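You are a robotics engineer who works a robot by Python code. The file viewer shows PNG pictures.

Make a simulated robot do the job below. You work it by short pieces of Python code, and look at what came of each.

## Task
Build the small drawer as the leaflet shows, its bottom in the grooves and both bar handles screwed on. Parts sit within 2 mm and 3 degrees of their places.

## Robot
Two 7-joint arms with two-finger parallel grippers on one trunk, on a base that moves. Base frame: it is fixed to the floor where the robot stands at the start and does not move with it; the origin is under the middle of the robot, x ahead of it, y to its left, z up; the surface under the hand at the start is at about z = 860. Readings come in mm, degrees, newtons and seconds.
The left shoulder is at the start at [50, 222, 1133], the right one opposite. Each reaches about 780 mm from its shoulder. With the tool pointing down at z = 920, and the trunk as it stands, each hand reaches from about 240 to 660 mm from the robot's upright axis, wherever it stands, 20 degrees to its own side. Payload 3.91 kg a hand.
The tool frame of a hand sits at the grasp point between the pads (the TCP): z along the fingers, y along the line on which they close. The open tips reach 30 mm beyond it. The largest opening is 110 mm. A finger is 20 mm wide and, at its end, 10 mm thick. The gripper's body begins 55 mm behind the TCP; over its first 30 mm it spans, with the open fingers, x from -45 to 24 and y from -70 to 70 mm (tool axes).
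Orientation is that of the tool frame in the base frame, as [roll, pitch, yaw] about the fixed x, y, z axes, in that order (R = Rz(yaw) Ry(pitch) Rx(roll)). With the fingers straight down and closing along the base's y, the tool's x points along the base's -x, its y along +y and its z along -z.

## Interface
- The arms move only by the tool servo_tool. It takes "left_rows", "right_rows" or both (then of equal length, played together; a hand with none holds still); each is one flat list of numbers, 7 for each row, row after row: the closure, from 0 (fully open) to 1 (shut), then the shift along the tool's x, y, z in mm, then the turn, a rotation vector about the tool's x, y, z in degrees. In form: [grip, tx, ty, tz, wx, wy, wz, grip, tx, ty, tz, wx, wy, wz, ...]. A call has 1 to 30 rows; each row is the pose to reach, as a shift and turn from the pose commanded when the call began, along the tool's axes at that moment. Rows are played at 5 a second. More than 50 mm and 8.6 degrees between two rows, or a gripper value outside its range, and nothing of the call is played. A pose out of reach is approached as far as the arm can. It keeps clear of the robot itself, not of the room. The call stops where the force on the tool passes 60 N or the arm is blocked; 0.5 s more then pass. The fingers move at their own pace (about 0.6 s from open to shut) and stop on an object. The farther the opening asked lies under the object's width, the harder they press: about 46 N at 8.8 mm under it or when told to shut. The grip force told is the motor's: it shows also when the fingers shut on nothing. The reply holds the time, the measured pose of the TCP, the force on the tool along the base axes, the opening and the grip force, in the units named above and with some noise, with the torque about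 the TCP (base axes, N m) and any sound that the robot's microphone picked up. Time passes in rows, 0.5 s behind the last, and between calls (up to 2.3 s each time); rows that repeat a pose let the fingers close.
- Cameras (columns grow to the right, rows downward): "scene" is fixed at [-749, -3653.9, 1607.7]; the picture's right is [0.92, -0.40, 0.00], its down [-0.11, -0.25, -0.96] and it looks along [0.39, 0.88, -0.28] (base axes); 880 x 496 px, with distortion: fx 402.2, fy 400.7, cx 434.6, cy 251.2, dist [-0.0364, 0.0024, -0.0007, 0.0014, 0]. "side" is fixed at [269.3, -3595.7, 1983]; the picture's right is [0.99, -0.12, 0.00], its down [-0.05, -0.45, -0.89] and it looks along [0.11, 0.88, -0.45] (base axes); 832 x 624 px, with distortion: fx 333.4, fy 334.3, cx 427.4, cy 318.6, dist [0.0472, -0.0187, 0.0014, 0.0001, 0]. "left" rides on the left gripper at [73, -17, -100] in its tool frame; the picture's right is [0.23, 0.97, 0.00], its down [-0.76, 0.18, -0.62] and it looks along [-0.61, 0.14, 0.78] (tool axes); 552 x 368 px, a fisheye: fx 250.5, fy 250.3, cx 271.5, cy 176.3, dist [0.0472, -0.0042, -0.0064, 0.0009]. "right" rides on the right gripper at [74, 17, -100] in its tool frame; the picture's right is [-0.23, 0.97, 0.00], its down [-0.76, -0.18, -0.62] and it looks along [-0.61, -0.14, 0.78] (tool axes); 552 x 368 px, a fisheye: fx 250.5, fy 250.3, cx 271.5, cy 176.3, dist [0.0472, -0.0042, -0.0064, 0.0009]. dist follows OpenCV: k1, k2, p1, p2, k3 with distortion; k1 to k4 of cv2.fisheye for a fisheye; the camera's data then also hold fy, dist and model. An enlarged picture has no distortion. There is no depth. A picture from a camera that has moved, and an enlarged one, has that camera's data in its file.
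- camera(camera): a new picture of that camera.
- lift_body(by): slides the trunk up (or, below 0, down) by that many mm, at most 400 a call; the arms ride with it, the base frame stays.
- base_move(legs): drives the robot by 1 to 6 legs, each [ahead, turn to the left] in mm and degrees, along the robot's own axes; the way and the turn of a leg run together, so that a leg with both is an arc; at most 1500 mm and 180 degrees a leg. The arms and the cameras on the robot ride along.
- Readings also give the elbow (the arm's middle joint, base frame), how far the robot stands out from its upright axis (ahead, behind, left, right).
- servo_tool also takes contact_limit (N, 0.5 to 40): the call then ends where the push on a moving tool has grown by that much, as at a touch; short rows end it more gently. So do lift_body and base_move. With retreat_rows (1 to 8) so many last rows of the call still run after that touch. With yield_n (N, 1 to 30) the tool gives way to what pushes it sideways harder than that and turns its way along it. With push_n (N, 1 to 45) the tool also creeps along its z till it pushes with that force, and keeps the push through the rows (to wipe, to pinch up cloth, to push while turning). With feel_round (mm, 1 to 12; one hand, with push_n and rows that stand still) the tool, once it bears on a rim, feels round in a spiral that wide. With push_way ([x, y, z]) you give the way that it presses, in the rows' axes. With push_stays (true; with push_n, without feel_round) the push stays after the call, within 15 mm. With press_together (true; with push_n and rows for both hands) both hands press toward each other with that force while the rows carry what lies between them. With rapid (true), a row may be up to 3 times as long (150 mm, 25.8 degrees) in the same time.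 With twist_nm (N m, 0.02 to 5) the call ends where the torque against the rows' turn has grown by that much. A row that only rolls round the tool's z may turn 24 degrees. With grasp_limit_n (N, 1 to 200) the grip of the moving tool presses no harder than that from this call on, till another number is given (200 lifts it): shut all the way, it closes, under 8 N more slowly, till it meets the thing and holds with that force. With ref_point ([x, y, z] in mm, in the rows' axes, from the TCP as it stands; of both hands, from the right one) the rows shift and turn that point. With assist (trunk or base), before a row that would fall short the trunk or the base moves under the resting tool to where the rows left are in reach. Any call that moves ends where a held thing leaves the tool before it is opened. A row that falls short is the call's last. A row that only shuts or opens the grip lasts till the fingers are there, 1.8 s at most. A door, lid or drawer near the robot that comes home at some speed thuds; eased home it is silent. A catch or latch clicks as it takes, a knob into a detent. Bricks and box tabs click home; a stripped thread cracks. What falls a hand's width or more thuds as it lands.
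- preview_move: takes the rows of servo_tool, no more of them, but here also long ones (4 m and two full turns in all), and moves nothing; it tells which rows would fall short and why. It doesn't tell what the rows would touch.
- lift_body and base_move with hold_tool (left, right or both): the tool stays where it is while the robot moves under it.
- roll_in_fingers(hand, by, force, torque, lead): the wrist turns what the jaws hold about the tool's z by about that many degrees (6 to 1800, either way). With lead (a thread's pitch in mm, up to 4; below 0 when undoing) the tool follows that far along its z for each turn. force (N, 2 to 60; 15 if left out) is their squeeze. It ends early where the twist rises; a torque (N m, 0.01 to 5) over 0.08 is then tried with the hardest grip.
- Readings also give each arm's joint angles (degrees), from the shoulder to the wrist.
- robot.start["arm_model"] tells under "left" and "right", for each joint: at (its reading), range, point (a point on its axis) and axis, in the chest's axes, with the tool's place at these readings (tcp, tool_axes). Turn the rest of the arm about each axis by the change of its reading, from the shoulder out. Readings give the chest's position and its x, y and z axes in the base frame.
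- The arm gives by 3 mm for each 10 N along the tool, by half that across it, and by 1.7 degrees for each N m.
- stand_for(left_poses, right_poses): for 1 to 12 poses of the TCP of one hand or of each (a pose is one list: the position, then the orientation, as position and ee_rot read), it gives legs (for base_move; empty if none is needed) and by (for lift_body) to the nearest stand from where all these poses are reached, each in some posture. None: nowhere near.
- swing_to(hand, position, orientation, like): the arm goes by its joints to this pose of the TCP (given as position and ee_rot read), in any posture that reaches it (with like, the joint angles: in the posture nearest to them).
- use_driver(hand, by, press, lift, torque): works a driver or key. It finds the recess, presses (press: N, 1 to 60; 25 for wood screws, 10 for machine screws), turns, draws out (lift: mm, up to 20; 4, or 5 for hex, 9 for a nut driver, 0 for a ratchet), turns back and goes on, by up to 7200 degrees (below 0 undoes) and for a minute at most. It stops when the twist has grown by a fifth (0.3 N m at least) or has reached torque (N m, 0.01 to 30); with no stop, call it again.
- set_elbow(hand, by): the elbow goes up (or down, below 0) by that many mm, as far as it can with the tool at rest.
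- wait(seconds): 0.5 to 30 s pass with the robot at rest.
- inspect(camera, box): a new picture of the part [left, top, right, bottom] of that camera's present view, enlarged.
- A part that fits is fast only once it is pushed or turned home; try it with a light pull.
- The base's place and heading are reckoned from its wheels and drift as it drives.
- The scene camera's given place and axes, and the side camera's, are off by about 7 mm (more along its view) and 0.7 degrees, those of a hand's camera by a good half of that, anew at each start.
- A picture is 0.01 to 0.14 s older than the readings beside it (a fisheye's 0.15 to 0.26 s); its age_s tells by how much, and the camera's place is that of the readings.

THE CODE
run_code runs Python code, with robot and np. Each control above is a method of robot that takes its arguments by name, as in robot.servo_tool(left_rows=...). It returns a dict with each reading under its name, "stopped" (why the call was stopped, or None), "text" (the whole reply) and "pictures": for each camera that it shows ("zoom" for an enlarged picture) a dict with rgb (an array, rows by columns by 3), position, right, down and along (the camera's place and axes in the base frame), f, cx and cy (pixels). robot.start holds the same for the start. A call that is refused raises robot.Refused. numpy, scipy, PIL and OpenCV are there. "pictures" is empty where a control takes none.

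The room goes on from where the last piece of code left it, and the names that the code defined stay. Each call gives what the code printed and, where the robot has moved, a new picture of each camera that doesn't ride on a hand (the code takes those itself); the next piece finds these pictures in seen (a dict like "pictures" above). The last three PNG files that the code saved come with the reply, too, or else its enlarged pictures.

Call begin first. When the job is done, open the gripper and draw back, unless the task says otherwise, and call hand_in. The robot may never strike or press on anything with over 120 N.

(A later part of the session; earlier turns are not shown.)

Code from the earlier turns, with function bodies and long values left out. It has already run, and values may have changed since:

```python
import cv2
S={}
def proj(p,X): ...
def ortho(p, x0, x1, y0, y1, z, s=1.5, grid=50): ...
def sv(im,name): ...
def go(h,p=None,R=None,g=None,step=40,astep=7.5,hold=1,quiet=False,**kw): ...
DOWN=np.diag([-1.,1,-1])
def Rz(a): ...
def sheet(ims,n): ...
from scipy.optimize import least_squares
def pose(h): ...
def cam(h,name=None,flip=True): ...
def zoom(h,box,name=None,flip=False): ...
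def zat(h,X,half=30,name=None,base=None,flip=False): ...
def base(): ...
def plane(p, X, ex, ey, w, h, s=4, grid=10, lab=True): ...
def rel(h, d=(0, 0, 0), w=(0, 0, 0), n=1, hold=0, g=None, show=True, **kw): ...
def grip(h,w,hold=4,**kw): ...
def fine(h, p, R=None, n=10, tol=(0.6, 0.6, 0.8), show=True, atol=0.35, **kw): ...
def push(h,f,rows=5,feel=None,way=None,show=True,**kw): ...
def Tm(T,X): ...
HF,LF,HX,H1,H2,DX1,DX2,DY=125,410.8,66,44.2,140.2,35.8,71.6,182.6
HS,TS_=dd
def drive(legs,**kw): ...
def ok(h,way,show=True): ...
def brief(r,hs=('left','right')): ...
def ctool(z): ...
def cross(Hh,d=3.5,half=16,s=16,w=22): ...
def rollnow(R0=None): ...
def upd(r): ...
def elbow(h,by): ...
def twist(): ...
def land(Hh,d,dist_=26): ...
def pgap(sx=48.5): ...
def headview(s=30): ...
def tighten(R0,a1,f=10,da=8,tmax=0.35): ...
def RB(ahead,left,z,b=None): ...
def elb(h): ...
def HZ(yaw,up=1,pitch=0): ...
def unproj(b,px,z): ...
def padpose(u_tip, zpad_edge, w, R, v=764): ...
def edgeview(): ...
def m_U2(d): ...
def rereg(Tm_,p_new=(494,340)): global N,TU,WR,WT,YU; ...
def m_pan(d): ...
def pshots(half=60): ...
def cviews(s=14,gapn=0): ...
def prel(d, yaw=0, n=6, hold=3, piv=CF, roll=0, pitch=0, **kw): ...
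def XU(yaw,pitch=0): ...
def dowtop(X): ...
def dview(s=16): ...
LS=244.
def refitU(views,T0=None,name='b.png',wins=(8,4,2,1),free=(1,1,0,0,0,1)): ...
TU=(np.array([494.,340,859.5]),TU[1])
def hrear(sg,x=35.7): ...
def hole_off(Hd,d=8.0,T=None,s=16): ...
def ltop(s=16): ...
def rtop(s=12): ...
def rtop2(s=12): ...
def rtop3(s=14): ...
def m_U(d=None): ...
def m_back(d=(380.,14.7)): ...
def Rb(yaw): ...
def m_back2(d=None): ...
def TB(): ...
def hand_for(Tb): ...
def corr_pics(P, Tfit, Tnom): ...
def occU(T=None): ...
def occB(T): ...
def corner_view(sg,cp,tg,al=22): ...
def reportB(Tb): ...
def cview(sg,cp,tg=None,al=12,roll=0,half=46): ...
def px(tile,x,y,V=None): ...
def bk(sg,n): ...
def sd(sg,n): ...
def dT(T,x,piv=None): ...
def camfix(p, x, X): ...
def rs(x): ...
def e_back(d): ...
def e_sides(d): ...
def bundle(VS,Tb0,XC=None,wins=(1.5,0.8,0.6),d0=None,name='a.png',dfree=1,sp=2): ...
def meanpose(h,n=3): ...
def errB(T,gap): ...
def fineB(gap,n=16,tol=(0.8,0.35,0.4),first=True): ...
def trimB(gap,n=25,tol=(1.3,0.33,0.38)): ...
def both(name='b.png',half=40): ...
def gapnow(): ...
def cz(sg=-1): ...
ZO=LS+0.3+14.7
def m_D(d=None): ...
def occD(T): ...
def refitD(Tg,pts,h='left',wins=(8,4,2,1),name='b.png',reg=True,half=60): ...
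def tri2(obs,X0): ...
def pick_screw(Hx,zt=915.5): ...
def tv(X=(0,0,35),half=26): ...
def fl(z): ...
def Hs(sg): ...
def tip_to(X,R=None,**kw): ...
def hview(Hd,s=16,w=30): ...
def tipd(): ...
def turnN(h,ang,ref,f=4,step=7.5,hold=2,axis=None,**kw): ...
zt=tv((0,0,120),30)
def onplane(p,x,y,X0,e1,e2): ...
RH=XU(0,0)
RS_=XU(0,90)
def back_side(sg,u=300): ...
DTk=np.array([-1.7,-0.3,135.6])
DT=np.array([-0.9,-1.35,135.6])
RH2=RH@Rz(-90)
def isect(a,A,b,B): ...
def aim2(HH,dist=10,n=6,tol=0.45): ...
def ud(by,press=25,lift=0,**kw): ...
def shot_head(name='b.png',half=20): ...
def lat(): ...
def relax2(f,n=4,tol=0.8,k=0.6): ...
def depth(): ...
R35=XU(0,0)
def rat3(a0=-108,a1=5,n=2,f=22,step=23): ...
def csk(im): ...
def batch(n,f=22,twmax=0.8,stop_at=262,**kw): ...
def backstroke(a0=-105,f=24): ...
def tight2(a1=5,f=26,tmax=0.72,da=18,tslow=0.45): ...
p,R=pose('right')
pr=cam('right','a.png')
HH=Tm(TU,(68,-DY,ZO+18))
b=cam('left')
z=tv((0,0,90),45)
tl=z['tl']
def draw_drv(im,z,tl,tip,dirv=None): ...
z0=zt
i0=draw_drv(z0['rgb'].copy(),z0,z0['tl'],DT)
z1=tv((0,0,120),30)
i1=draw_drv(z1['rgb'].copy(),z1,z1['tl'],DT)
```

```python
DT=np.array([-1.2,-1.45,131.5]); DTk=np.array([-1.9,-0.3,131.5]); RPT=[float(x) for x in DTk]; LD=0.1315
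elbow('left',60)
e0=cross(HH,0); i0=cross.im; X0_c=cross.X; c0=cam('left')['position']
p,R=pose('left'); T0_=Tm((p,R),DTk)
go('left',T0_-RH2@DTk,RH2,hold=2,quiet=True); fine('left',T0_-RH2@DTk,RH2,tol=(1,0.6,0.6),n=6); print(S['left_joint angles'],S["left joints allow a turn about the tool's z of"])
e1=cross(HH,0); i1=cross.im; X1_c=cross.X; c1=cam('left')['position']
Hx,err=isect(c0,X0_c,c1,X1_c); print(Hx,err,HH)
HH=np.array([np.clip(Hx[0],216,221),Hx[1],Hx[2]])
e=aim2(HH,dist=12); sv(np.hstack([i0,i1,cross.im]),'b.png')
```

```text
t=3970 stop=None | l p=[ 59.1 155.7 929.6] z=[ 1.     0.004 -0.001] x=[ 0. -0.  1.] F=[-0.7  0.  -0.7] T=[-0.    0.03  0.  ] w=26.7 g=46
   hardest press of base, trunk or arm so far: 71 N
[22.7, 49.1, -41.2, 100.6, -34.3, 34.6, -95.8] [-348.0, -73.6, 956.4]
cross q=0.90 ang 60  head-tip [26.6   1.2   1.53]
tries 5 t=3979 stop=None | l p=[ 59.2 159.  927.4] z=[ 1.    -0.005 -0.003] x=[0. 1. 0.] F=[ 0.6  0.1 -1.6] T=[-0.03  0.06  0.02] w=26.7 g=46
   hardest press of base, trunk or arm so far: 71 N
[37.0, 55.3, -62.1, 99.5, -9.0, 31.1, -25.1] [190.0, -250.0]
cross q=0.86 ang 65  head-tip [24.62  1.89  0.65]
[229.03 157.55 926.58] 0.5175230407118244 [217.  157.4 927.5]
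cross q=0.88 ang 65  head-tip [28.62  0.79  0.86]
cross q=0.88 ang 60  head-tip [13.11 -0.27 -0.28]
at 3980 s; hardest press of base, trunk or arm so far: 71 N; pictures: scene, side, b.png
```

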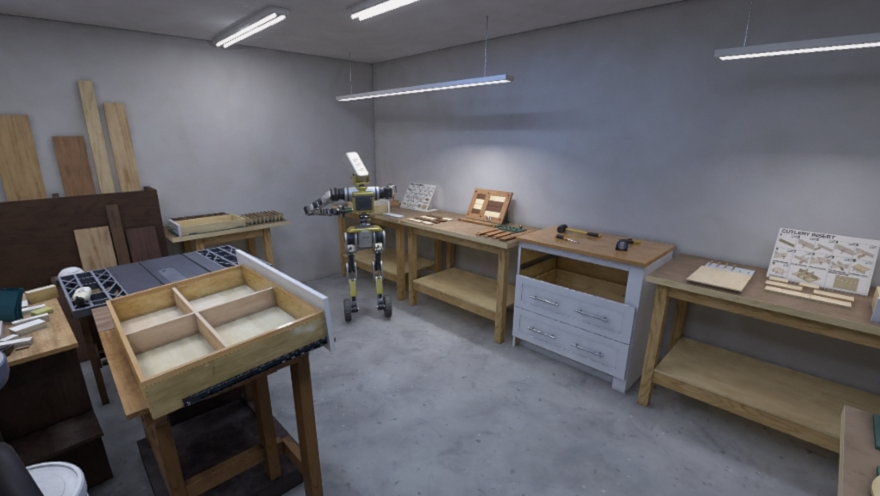

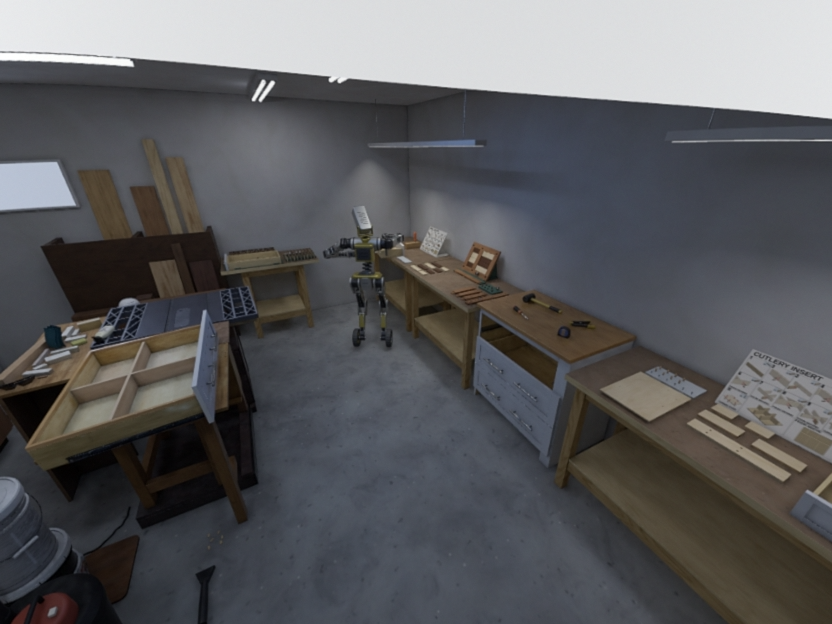

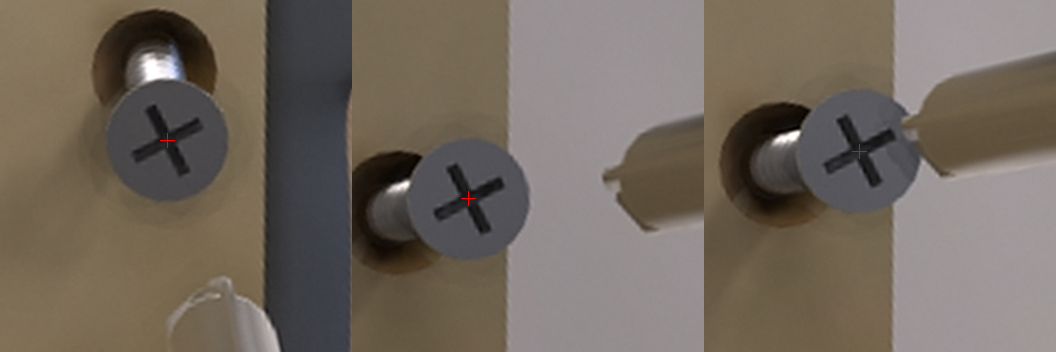

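```python
r=rel('left',(4.5,0,-0.2),n=3,hold=3,contact_limit=3)
r=ud(360); shot_head(); print(depth(),lat(),rollnow(R35))
```

```text
t=3981 stop=None | l p=[ 81.7 159.6 927.2] z=[ 1.    -0.005 -0.003] x=[0. 1. 0.] F=[-0.2  0.4 -1. ] T=[-0.01 -0.01  0.01] w=26.7 g=46
   hardest press of base, trunk or arm so far: 71 N
['t: 4001.7', 'trunk travel left (down, up): [-385.0, 98.0]', 'hardest press of base, trunk or arm so far: 71 N', 'stops so far: 3', 'turned: 37.0', 'stopped: the work gives way under the push']
t=4002 stop=the work gives way under the push | l p=[ 94.9 157.4 928. ] z=[ 1.    -0.008  0.009] x=[-0.01  0.15  0.99] F=[-6.8 -0.4  0.7] T=[-0.03 -0.12 -0.08] w=26.7 g=46 | r p=[305.6 158.4 914.5] z=[ 0.002  0.    -1.   ] x=[1.   0.01 0.  ] F=[ 9.4 -0.1  0. ] T=[-0.   -0.01  0.32] w=14.8 g=47
   hardest press of base, trunk or arm so far: 71 N / turned: 37.0 / stopped: the work gives way under the push
-79.18590594847723 [-0.01 -0.61  0.88] -8.788797982648129
at 4002 s; hardest press of base, trunk or arm so far: 71 N; pictures: scene, side, b.png
```

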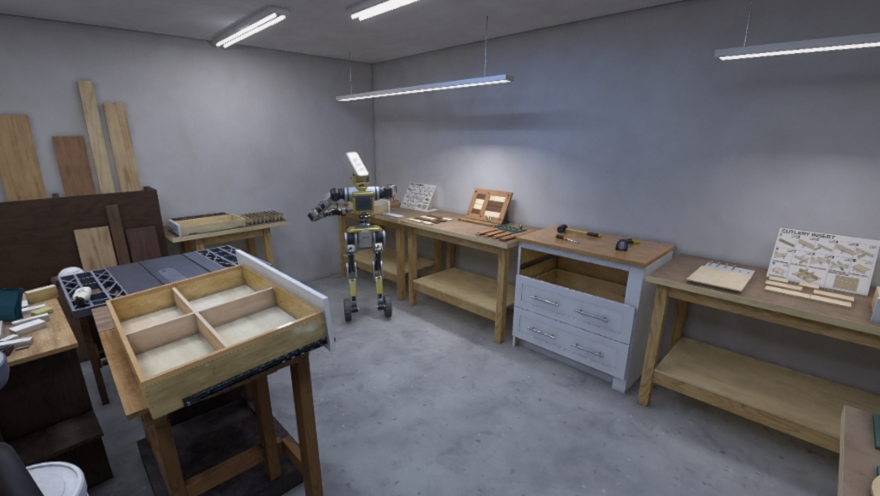

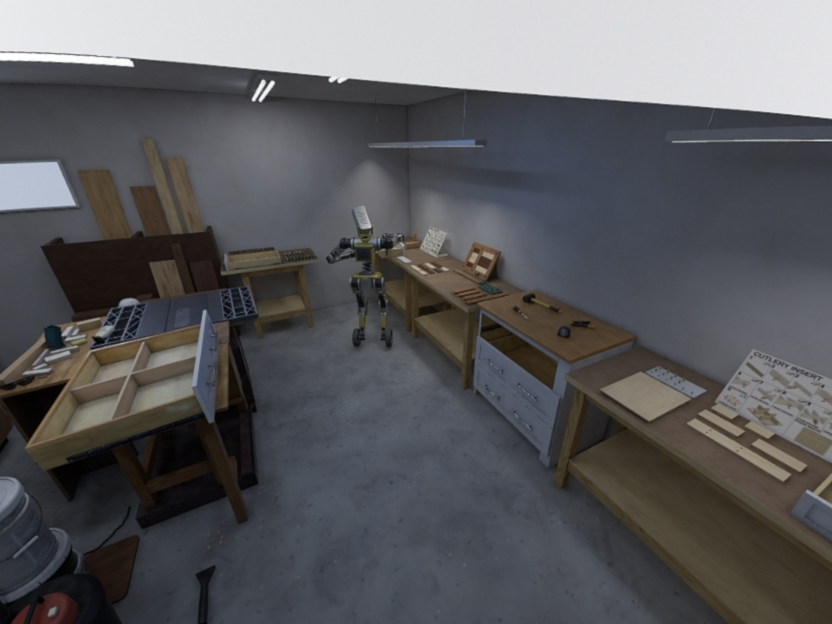

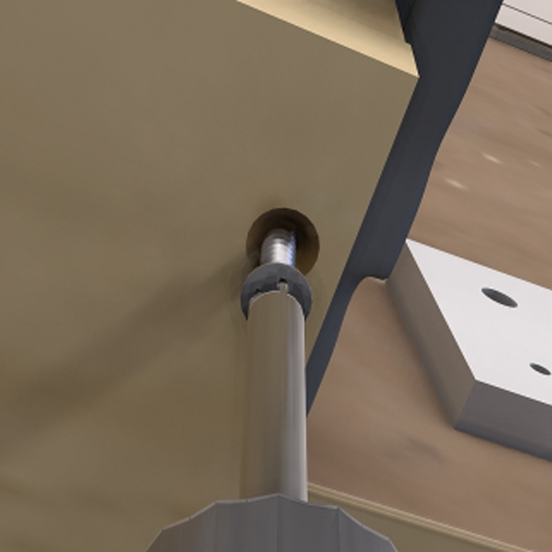

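```python
relax2(8,n=3)
for f in(15,22):
    push('left',f,rows=8,show=False); relax2(f,n=3)
def csk(im):
    g=cv2.GaussianBlur(im.astype(np.float32).mean(2),(0,0),1.0); bg=np.median(g[180:195,230:270]); m=(g[195:300,255:305]<bg*0.8); rows=np.where(m.sum(1)>=6)[0]
    return 195+rows[0] if len(rows) else None
batch(8,stop_at=255)
```

```text
lat [-0.  -0.6  0.9] FL [-6.8 -0.4  0.7] FR [ 9.4 -0.1  0. ] d -79.2
  lat [-0.  -0.5  0.7] FL [-8.7 -0.9 -0.5] FR [ 9.7 -0.3  0.3] d -79.2
  lat [-0.  -0.8  0.5] FL [-8.7 -0.5 -0.4] FR [10.4 -0.7 -0.5] d -79.2
  lat [-0.  -1.1  0.8] FL [-16.3  -0.9  -1. ] FR [11.2  0.1  0.3] d -79.2
  lat [-0.  -0.6  0.8] FL [-15.3  -1.1  -0.8] FR [11.5 -0.1 -0.3] d -79.2
  lat [-0.   0.   0.2] FL [-15.6   0.9  -1. ] FR [12.  -0.4 -0.1] d -79.5
  lat [-0.  -0.8 -0.2] FL [-21.7  -1.4  -1.6] FR [15.7 -0.2  0.7] d -80.3
t4017  roll 5 j2 39 j7 -91 d -76.2 tw 0.15 lat [-0.  -1.7  0.2] FL [-21.2  -1.7  -0.4] FR [16.9 -0.5 -0.4] uR 306.6 []
     csk 216
  lat [-0.  -1.7  0.2] FL [-21.2  -1.7  -0.4] FR [16.9 -0.5 -0.4] d -76.2
  lat [-0.  -0.3  0.4] FL [-20.    0.2  -0.2] FR [16.6 -0.9  1. ] d -76.6
t4024  roll 5 j2 37 j7 -88 d -76.2 tw 0.07 lat [-0.  -0.2  0.4] FL [-20.   -0.7  -0.9] FR [17.6 -1.   0.8] uR 307.0 []
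     csk 220
t4030  roll 5 j2 35 j7 -86 d -74.9 tw 0.11 lat [-0.  -0.7  0.4] FL [-21.9  -0.7  -0.4] FR [17.5 -0.7  1.1] uR 306.9 []
     csk 222
t4036  roll 5 j2 34 j7 -85 d -73.7 tw 0.16 lat [-0.  -1.   0.4] FL [-23.3  -0.8  -1.7] FR [17.6 -0.9 -0.6] uR 307.0 []
     csk 225
t4042  roll 5 j2 33 j7 -84 d -72.2 tw 0.14 lat [-0.  -1.4 -0.1] FL [-23.2  -1.4  -1.2] FR [18.6 -1.5 -0.6] uR 307.3 []
     csk 228
t4048  roll 5 j2 32 j7 -82 d -72.8 tw 0.17 lat [-0.  -1.1  0.7] FL [-22.1  -0.9   1.1] FR [19.6 -0.9 -0.9] uR 307.5 []
     csk 231
t4053  roll 5 j2 31 j7 -82 d -71.1 tw 0.25 lat [-0.  -1.5  0.2] FL [-21.6  -1.4   0.1] FR [19.  -1.7  0.5] uR 308.2 []
     csk 233
t4059  roll 5 j2 30 j7 -82 d -71.0 tw 0.28 lat [-0.  -1.2  0.5] FL [-21.8  -1.8  -0.4] FR [18.9 -0.9  0. ] uR 308.2 []
     csk 237
at 4059 s; hardest press of base, trunk or arm so far: 71 N; pictures: scene, side, b.png
```

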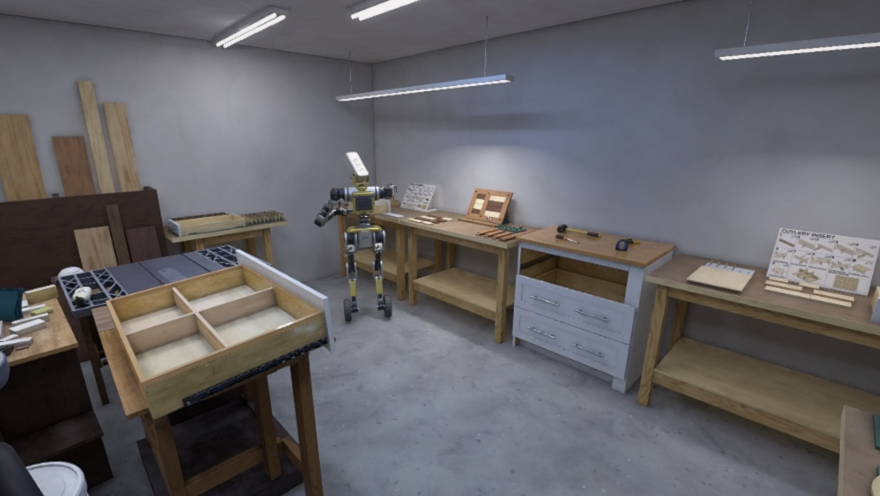

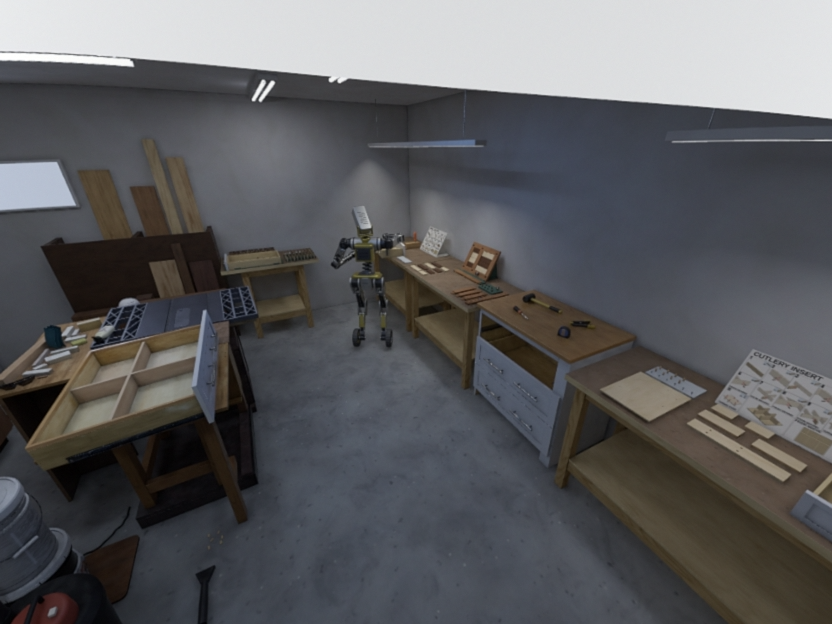

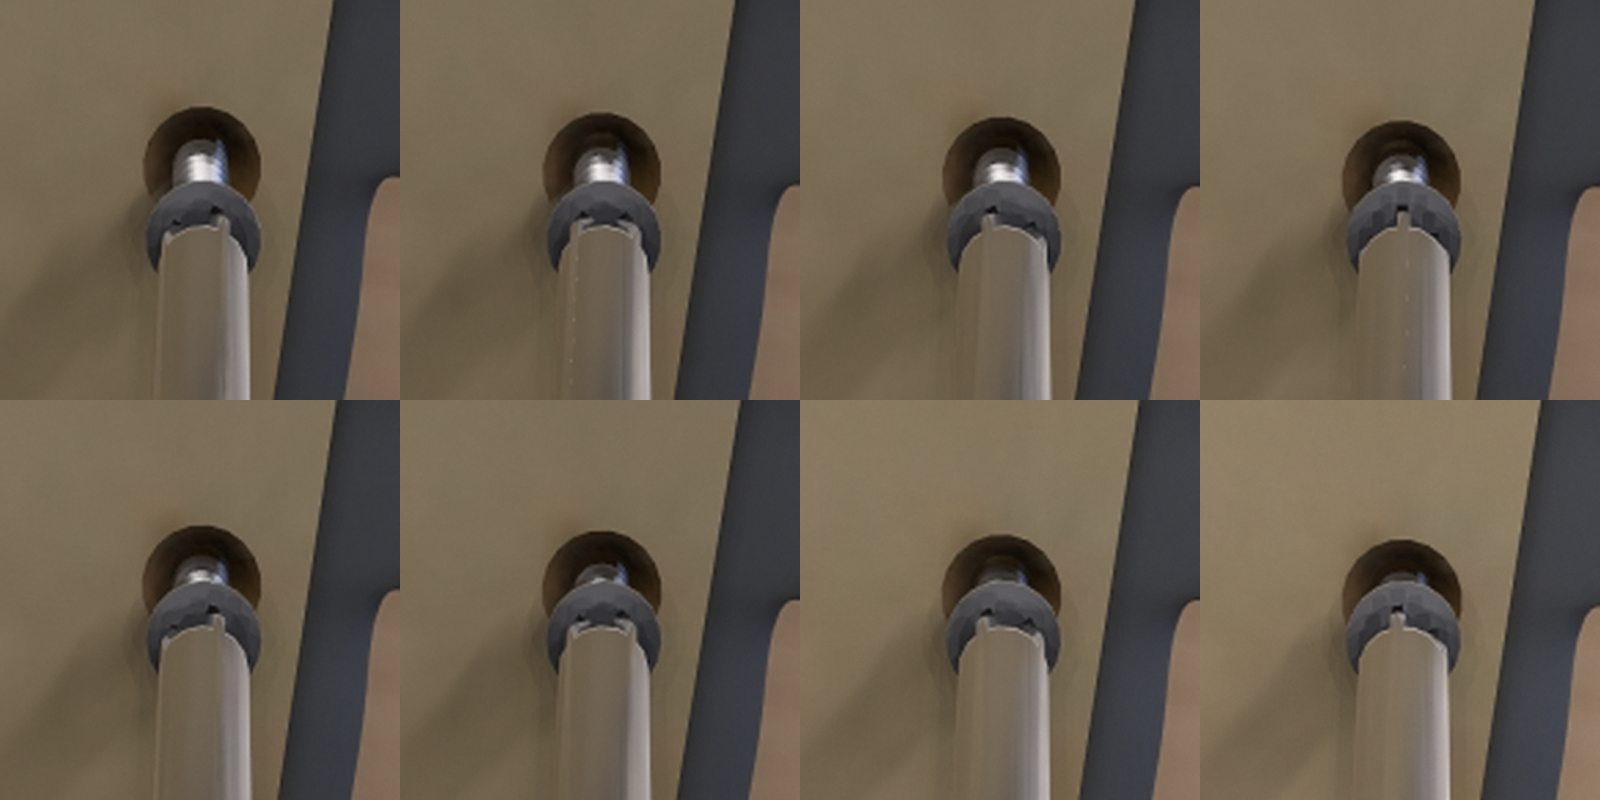

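```python
relax2(22,n=2,tol=0.9)
batch(6,f=24,stop_at=254)
```

```text
lat [-0.  -1.2  0.5] FL [-21.8  -1.8  -0.4] FR [18.9 -0.9  0. ] d -71.0
  lat [-0.  -0.4  0.3] FL [-20.1  -0.4  -0.4] FR [18.6 -0.3  0.1] d -71.1
t4066  roll 5 j2 30 j7 -81 d -69.8 tw 0.20 lat [-0.  -0.5  0.2] FL [-24.1  -0.8  -1.2] FR [19.8  0.2  0.9] uR 308.7 []
     csk 239
t4072  roll 5 j2 30 j7 -81 d -68.6 tw 0.19 lat [-0.  -0.8  0.5] FL [-22.6  -0.5   0.4] FR [20.4 -0.1  0.2] uR 308.5 []
     csk 242
t4078  roll 5 j2 29 j7 -80 d -67.7 tw 0.32 lat [-0.  -0.5 -0. ] FL [-24.   -0.4   0. ] FR [21.1 -1.4  0.7] uR 308.8 []
     csk 245
t4084  roll 5 j2 29 j7 -80 d -66.2 tw 0.32 lat [ 0.  -0.9  0.1] FL [-24.2  -0.8  -1.3] FR [20.5 -1.   0.6] uR 308.9 []
     csk 247
t4089  roll 5 j2 29 j7 -80 d -65.8 tw 0.32 lat [ 0.  -0.3  0. ] FL [-24.4   0.7  -0.7] FR [21.2 -1.1  0.5] uR 309.0 []
     csk 250
t4095  roll 5 j2 29 j7 -80 d -65.2 tw 0.37 lat [-0.  -0.3  0.8] FL [-24.9  -0.6   0.7] FR [22.3 -1.8  0.3] uR 309.1 []
     csk 252
at 4095 s; hardest press of base, trunk or arm so far: 71 N; pictures: scene, side, b.png
```

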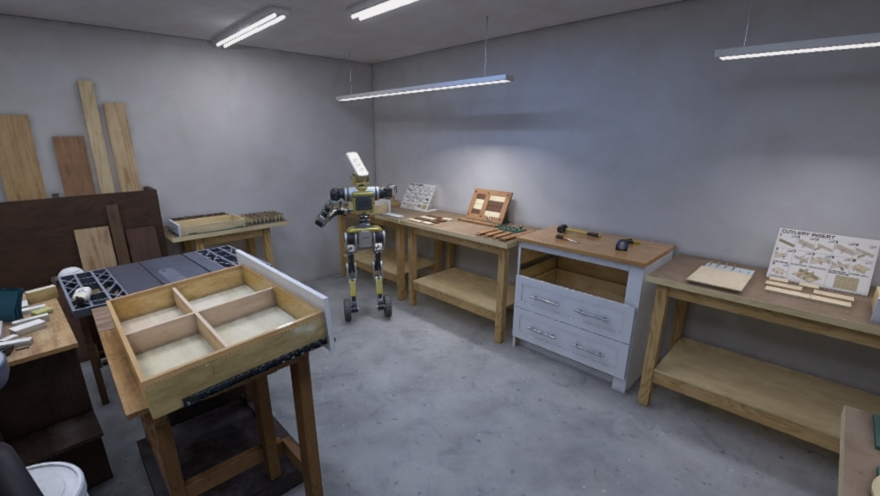

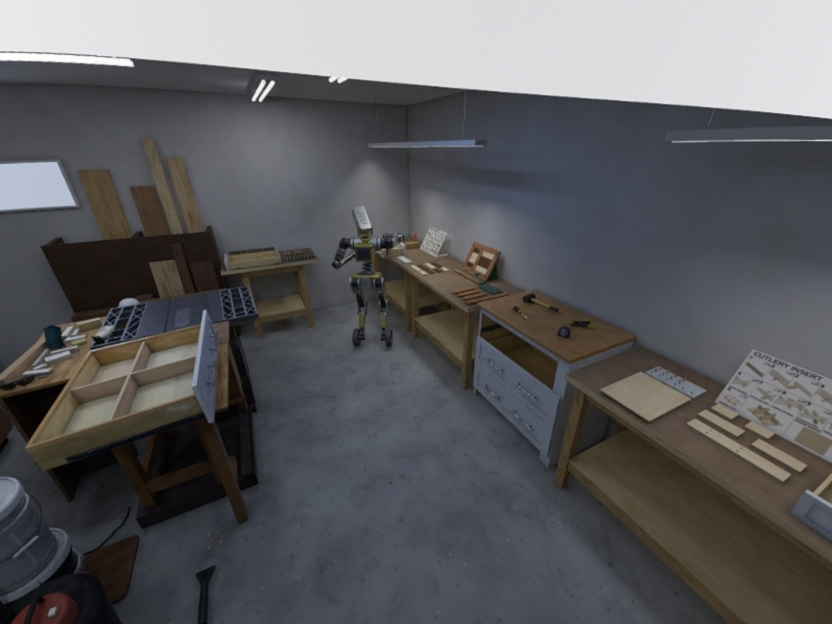

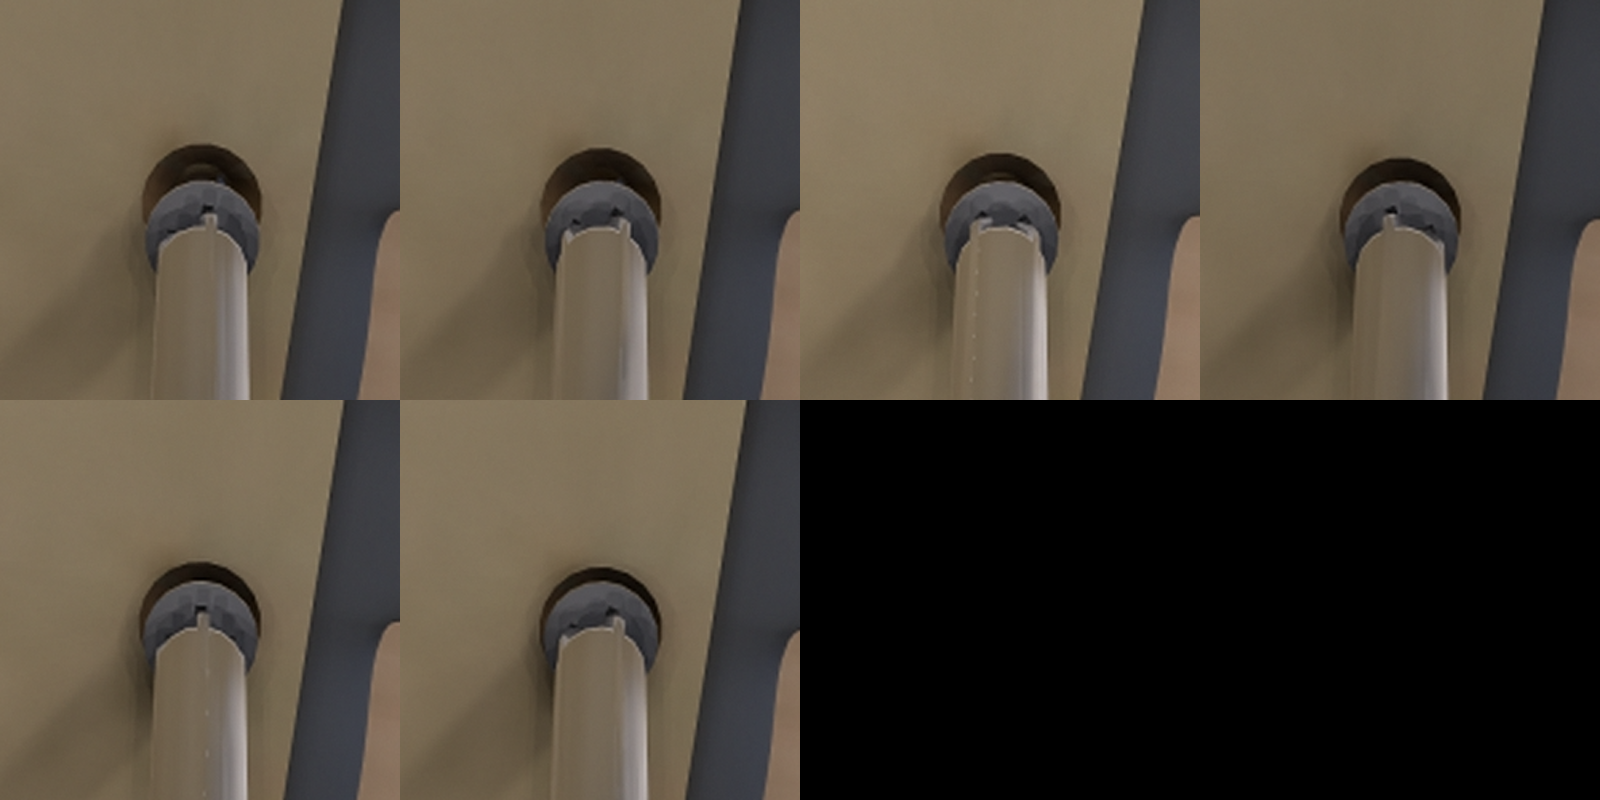

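```python
ims=[]
for i in range(8):
    backstroke(); done=tight2(da=18 if i<3 else 15,tslow=0.55,tmax=0.82); ims.append(shot_head(None)[150:400,150:400])
    if done: break
sv(sheet([cv2.resize(np.ascontiguousarray(x),(400,400),interpolation=cv2.INTER_CUBIC) for x in ims],min(4,len(ims))),'b.png'); brief({**S,'text':'','stopped':None})
```

```text
[(-87, 0.32), (-69, 0.33), (-51, 0.44), (-33, 0.38), (-15, 0.39), (3, 0.43), (6, 0.44)] d -64.5 lat [ 0.  -0.9 -0.1]
[(-87, 0.39), (-69, 0.4), (-51, 0.42), (-33, 0.39), (-15, 0.41), (3, 0.39)] d -64.4 lat [-0.  -0.7  0.9]
[(-87, 0.38), (-69, 0.41), (-51, 0.38), (-33, 0.39), (-15, 0.41), (3, 0.41)] d -64.1 lat [-0.  -0.4  0.9]
[(-90, 0.36), (-75, 0.44), (-60, 0.44), (-45, 0.4), (-30, 0.42), (-15, 0.43), (0, 0.42), (6, 0.41)] d -64.2 lat [-0.  -0.4  0.3]
[(-90, 0.42), (-75, 0.44), (-60, 0.42), (-45, 0.44), (-30, 0.44), (-15, 0.42), (0, 0.47), (6, 0.4)] d -63.5 lat [-0.  -0.9  0.3]
[(-90, 0.44), (-75, 0.44), (-60, 0.42), (-45, 0.19), (-31, 0.79), (-24, 0.91)] None [] d -64.2
t=4144 stop=None | l p=[115.  156.4 929.1] z=[1.    0.002 0.008] x=[-0.01  0.41  0.91] F=[-25.9   0.5  -1. ] T=[-0.91 -0.04  0.02] w=26.8 g=46 | r p=[310.7 157.5 915.1] z=[ 0.005  0.002 -1.   ] x=[1.   0.01 0.01] F=[21.9 -0.2  0.2] T=[0.08 0.27 0.71] w=14.7 g=47
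at 4144 s; hardest press of base, trunk or arm so far: 71 N; pictures: scene, side, b.png
```

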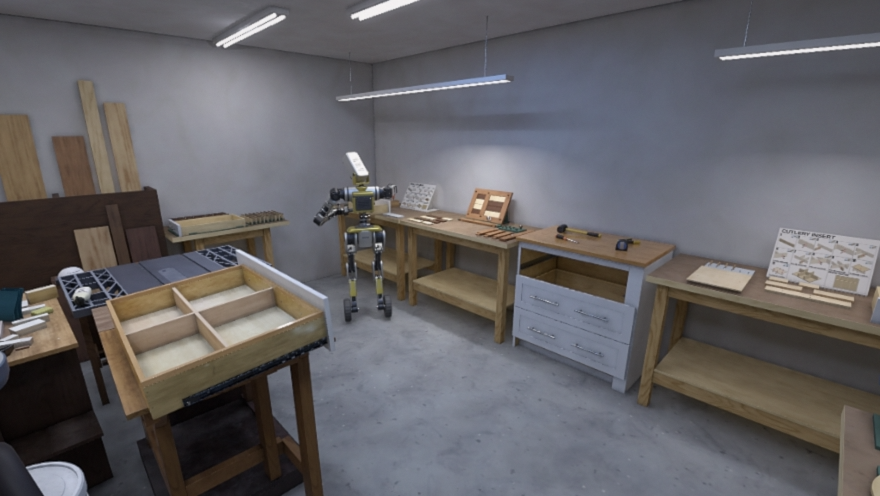

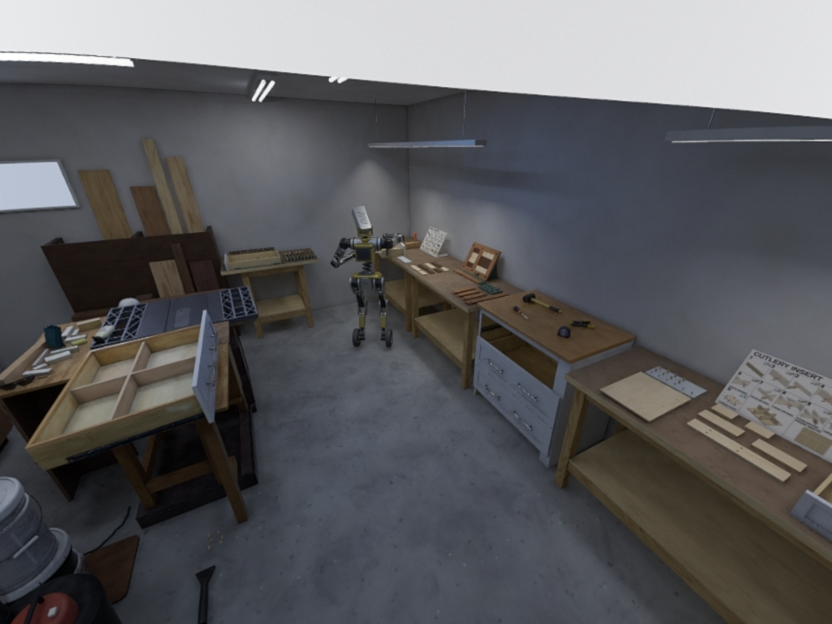

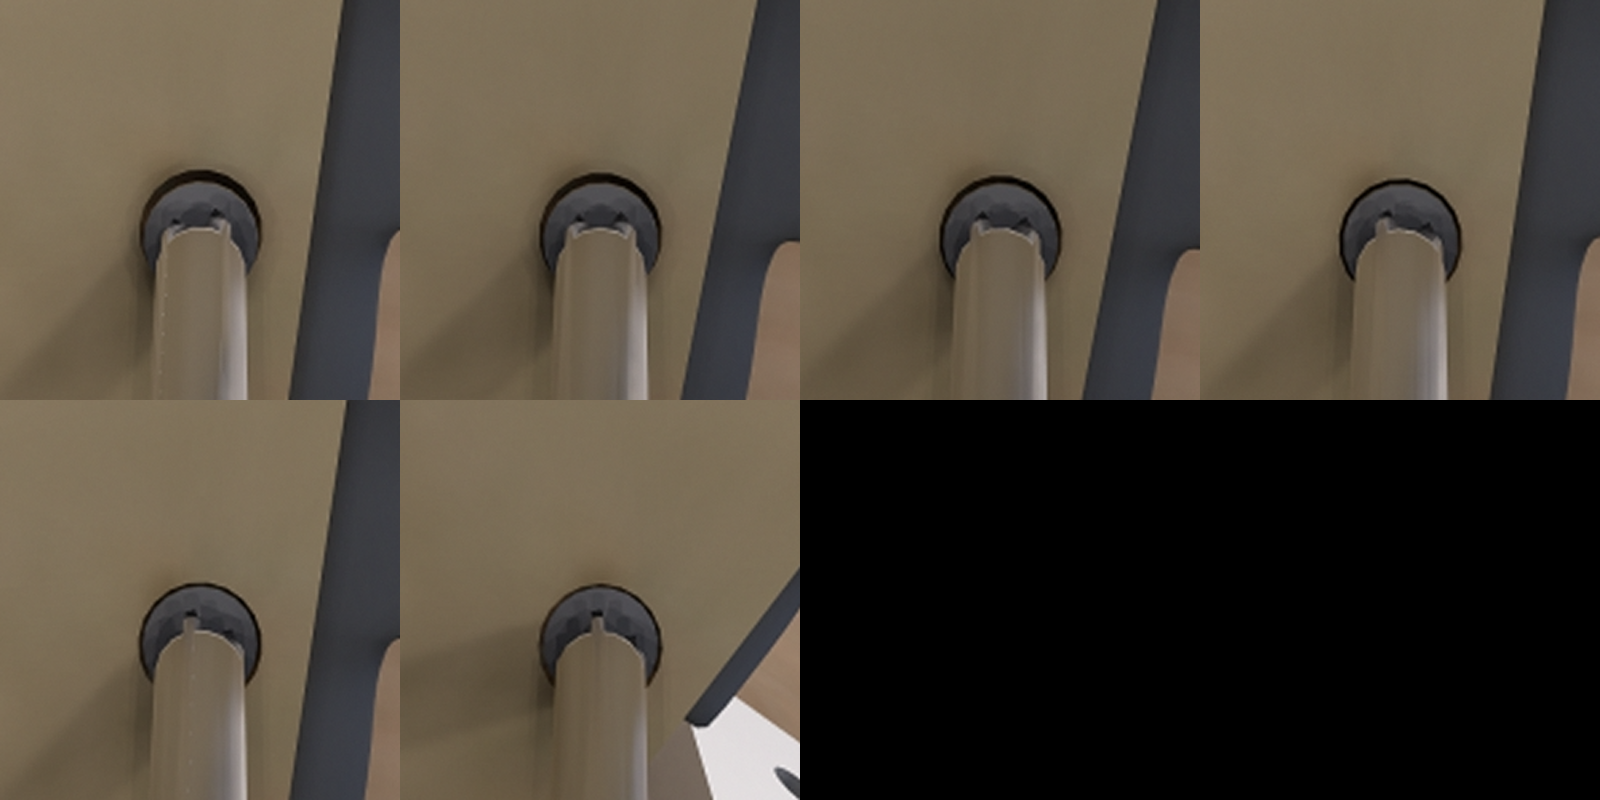

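```python
r=upd(robot.servo_tool(left_rows=[1.,0,0,0,0,0,-4.]+[1.,0,0,0,0,0,-8.]*3,push_n=22.,ref_point=RPT)); print(twist())
for f in(12,3): push('left',f,rows=8,show=False); relax2(f,n=2,tol=1.2)
r=rel('left',(-30,0,0),n=8,hold=3); brief(r)
b=cam('left'); z=zat('left',Tm(ctool(b),DT)+[28,0,0],14,base=b); sv(np.ascontiguousarray(z['rgb']),'b.png')
grip('right',36); p,R=pose('right'); go('right',(p[0],p[1],1000),RS_,step=20,quiet=True)
go('right',RB(450,-200,1110),XU(0,90),step=35,quiet=True)
print(ok('left',[((10,160,1080),XU(15,35)),(RB(420,150,1190),XU(44,90))]))
```

```text
-0.01943500914035468
  lat [-0.   1.6 -0.4] FL [-12.5   2.1  -0.1] FR [17.5  0.6  0.8] d -64.2
  lat [-0.   1.  -0.1] FL [-12.1   1.4  -0.5] FR [16.6  0.4  0.3] d -64.0
  lat [-0.   2.5 -0.1] FL [-5.2  1.8 -1.6] FR [8.  0.7 0.8] d -61.4
  lat [-0.   1.6 -0.2] FL [-3.4  2.1 -1.5] FR [7.7 0.3 0. ] d -62.1
t=4155 stop=None | l p=[ 81.1 159.  930.8] z=[ 1.    -0.008  0.009] x=[-0.    0.5   0.87] F=[ 0.9  0.2 -1.8] T=[ 0.    0.02 -0.02] w=26.8 g=46
   hardest press of base, trunk or arm so far: 71 N
t=4155 stop=None | l p=[ 81.1 159.  930.8] z=[ 1.    -0.008  0.009] x=[-0.    0.5   0.87] F=[ 0.9  0.2 -1.8] T=[ 0.    0.02 -0.02] w=26.8 g=46 | r p=[302.  158.6 913.5] z=[ 0.003 -0.    -1.   ] x=[ 1. -0.  0.] F=[ 4.5  1.8 -0.3] T=[ 0.01 -0.14  0.07] w=14.6 g=46
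   hardest press of base, trunk or arm so far: 71 N
t=4157 stop=None | r p=[302.  158.7 913.4] z=[ 0.003 -0.    -1.   ] x=[ 1. -0.  0.] F=[-0.3 -0.  -0.2] T=[-0.02  0.01  0.02] w=35.7 g=0
   hardest press of base, trunk or arm so far: 71 N
every row is in reach
True
at 4160 s; hardest press of base, trunk or arm so far: 71 N; pictures: scene, side, b.png
```

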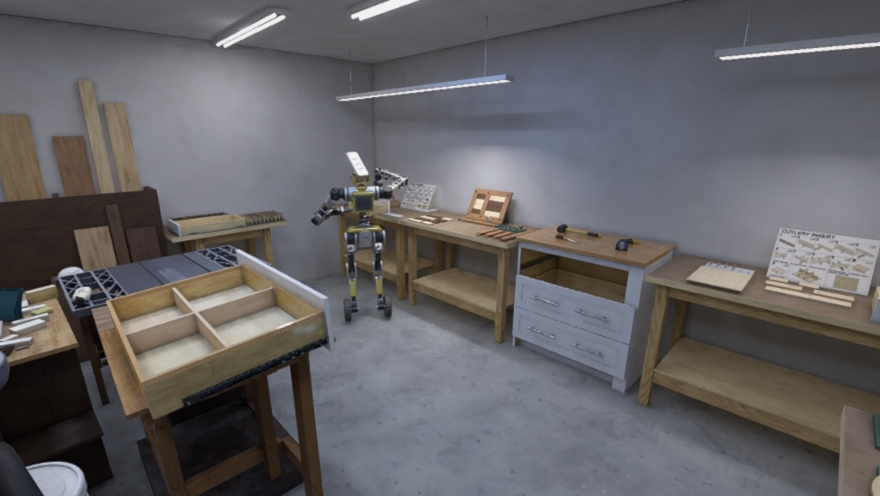

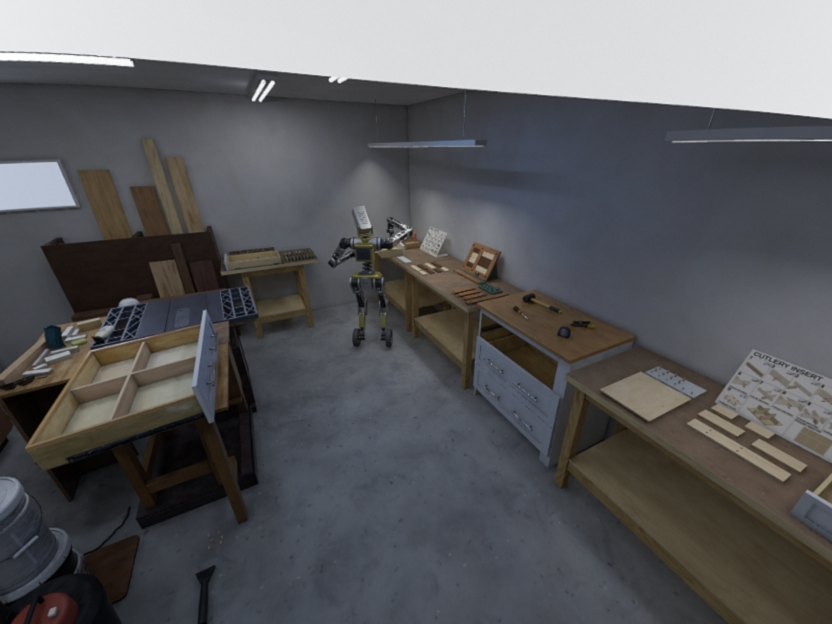

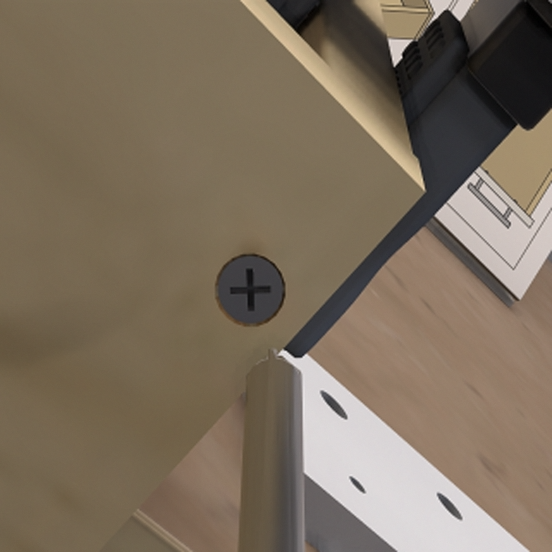

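```python
go('left',(40,160,980),XU(0,0),step=30,quiet=True)
go('left',(10,160,1080),XU(15,35),step=30,quiet=True)
go('left',RB(420,150,1190),XU(44,90),step=30); print(S['left_joint angles'],S['stands out'])
b=base(); r=drive([[0,88-b[2]],[637,0],[0,-113]])
pc=cam('left','a.png'); pr=cam('right'); zoom('side',[330,190,450,280],'c.png');
```

```text
t=4166 stop=None | l p=[   5.   138.  1190.1] z=[-0.001  0.001 -1.   ] x=[0.72 0.69 0.  ] F=[-0.  -0.6 -1.3] T=[0.01 0.04 0.01] w=26.7 g=46
   hardest press of base, trunk or arm so far: 71 N
[113.5, 34.3, -76.6, 89.3, -69.1, 115.9, 37.3] [518.0, 293.0, 442.0, 470.0]
t=4175 stop=None | l p=[ 459.5  286.8 1190.8] z=[ 0.004  0.003 -1.   ] x=[ 0.63 -0.77  0.  ] F=[-0.  -0.6 -0.9] T=[0.05 0.01 0.  ] w=26.7 g=46 | r p=[ 333.8  -41.4 1109.4] z=[ 0.     0.002 -1.   ] x=[-0.07 -1.   -0.  ] F=[-0.8  0.4  0. ] T=[ 0.04  0.03 -0.01] w=35.7 g=0
   hardest press of base, trunk or arm so far: 71 N
base [ 10.66 326.49 -25.89] out [518.0, 293.0, 441.0, 471.0]
at 4175 s; hardest press of base, trunk or arm so far: 71 N; pictures: scene, side, a.png, c.png
```

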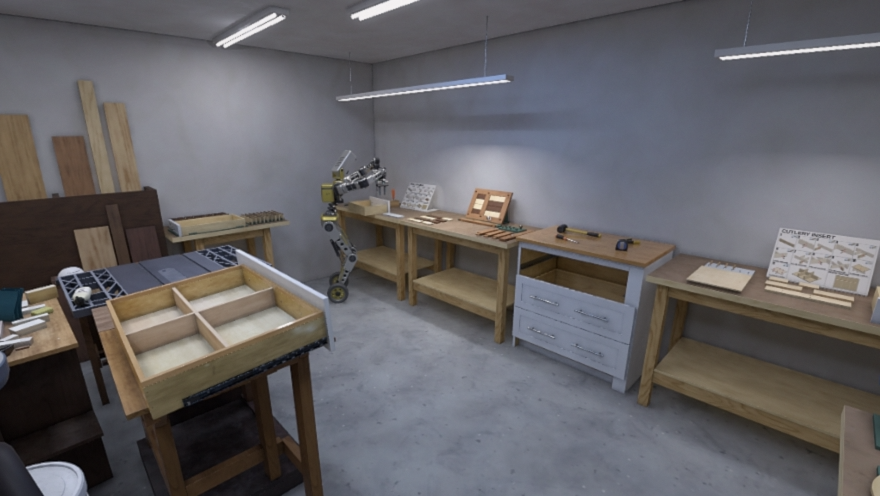

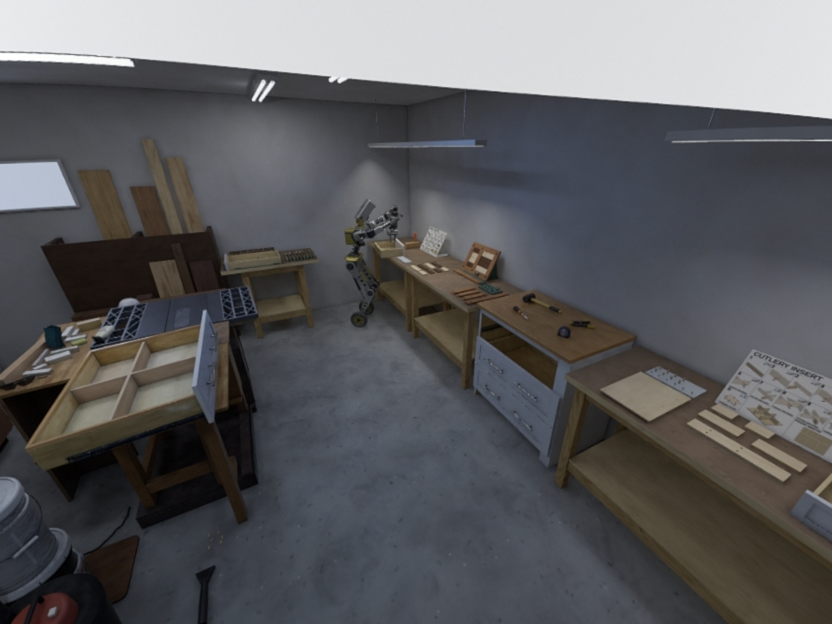

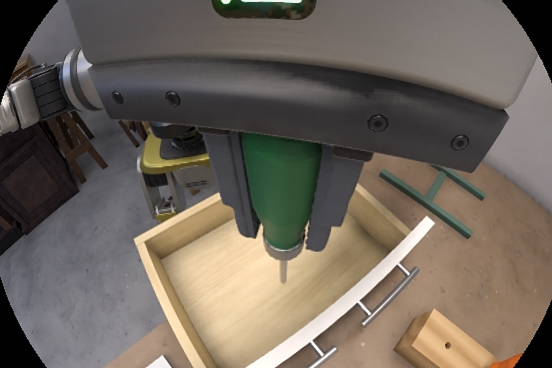

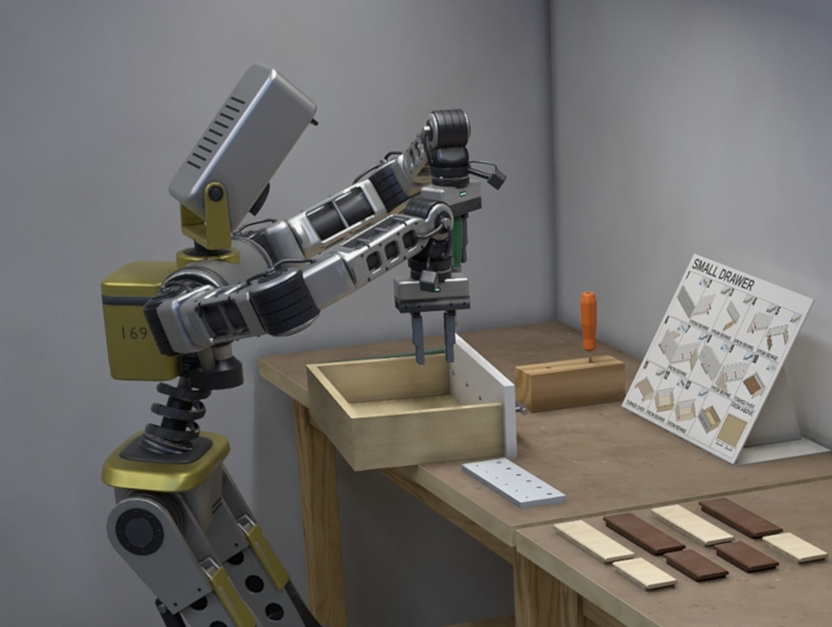

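```python
def onplane0(p,x,y,z):
    H,Wd=p['rgb'].shape[:2]; f=lambda q:proj(p,np.array([q[0],q[1],z]))[0]-np.array([Wd-1-x,H-1-y]); return np.r_[least_squares(f,[670.,430.]).x,z]
HB=onplane0(pc,447,344.5,928.5); print(HB)
RDV2=Rz(60)@DOWN
def dtip_to(X,R,**kw): return fine('left',np.array(X)-R@DTk,R,**kw)
go('left',(600,400,1180),RDV2,step=30,quiet=True)
go('left',HB+[0,0,90]-RDV2@DTk,RDV2,step=25,quiet=True)
dtip_to(HB+[0,0,30],RDV2,tol=(1,1,2),n=4); print(S['left_joint angles'])
b=cam('left','a.png'); z=zat('left',HB,30,base=b); sv(fl(z),'b.png'); sv(ortho(b,580,800,350,520,928.5,s=3,grid=20),'c.png')
```

```text
[672.85 434.16 928.5 ]
tries 0 t=4180 stop=None | l p=[ 671.3  431.9 1091.2] z=[ 0.001  0.002 -1.   ] x=[-0.5  -0.86 -0.  ] F=[ 0.3 -0.1 -1.6] T=[-0.01 -0.03  0.  ] w=26.7 g=47
   hardest press of base, trunk or arm so far: 71 N
[113.0, 42.8, -106.0, 54.6, -76.4, 99.6, -83.9]
at 4180 s; hardest press of base, trunk or arm so far: 71 N; pictures: scene, side, a.png, b.png, c.png
```

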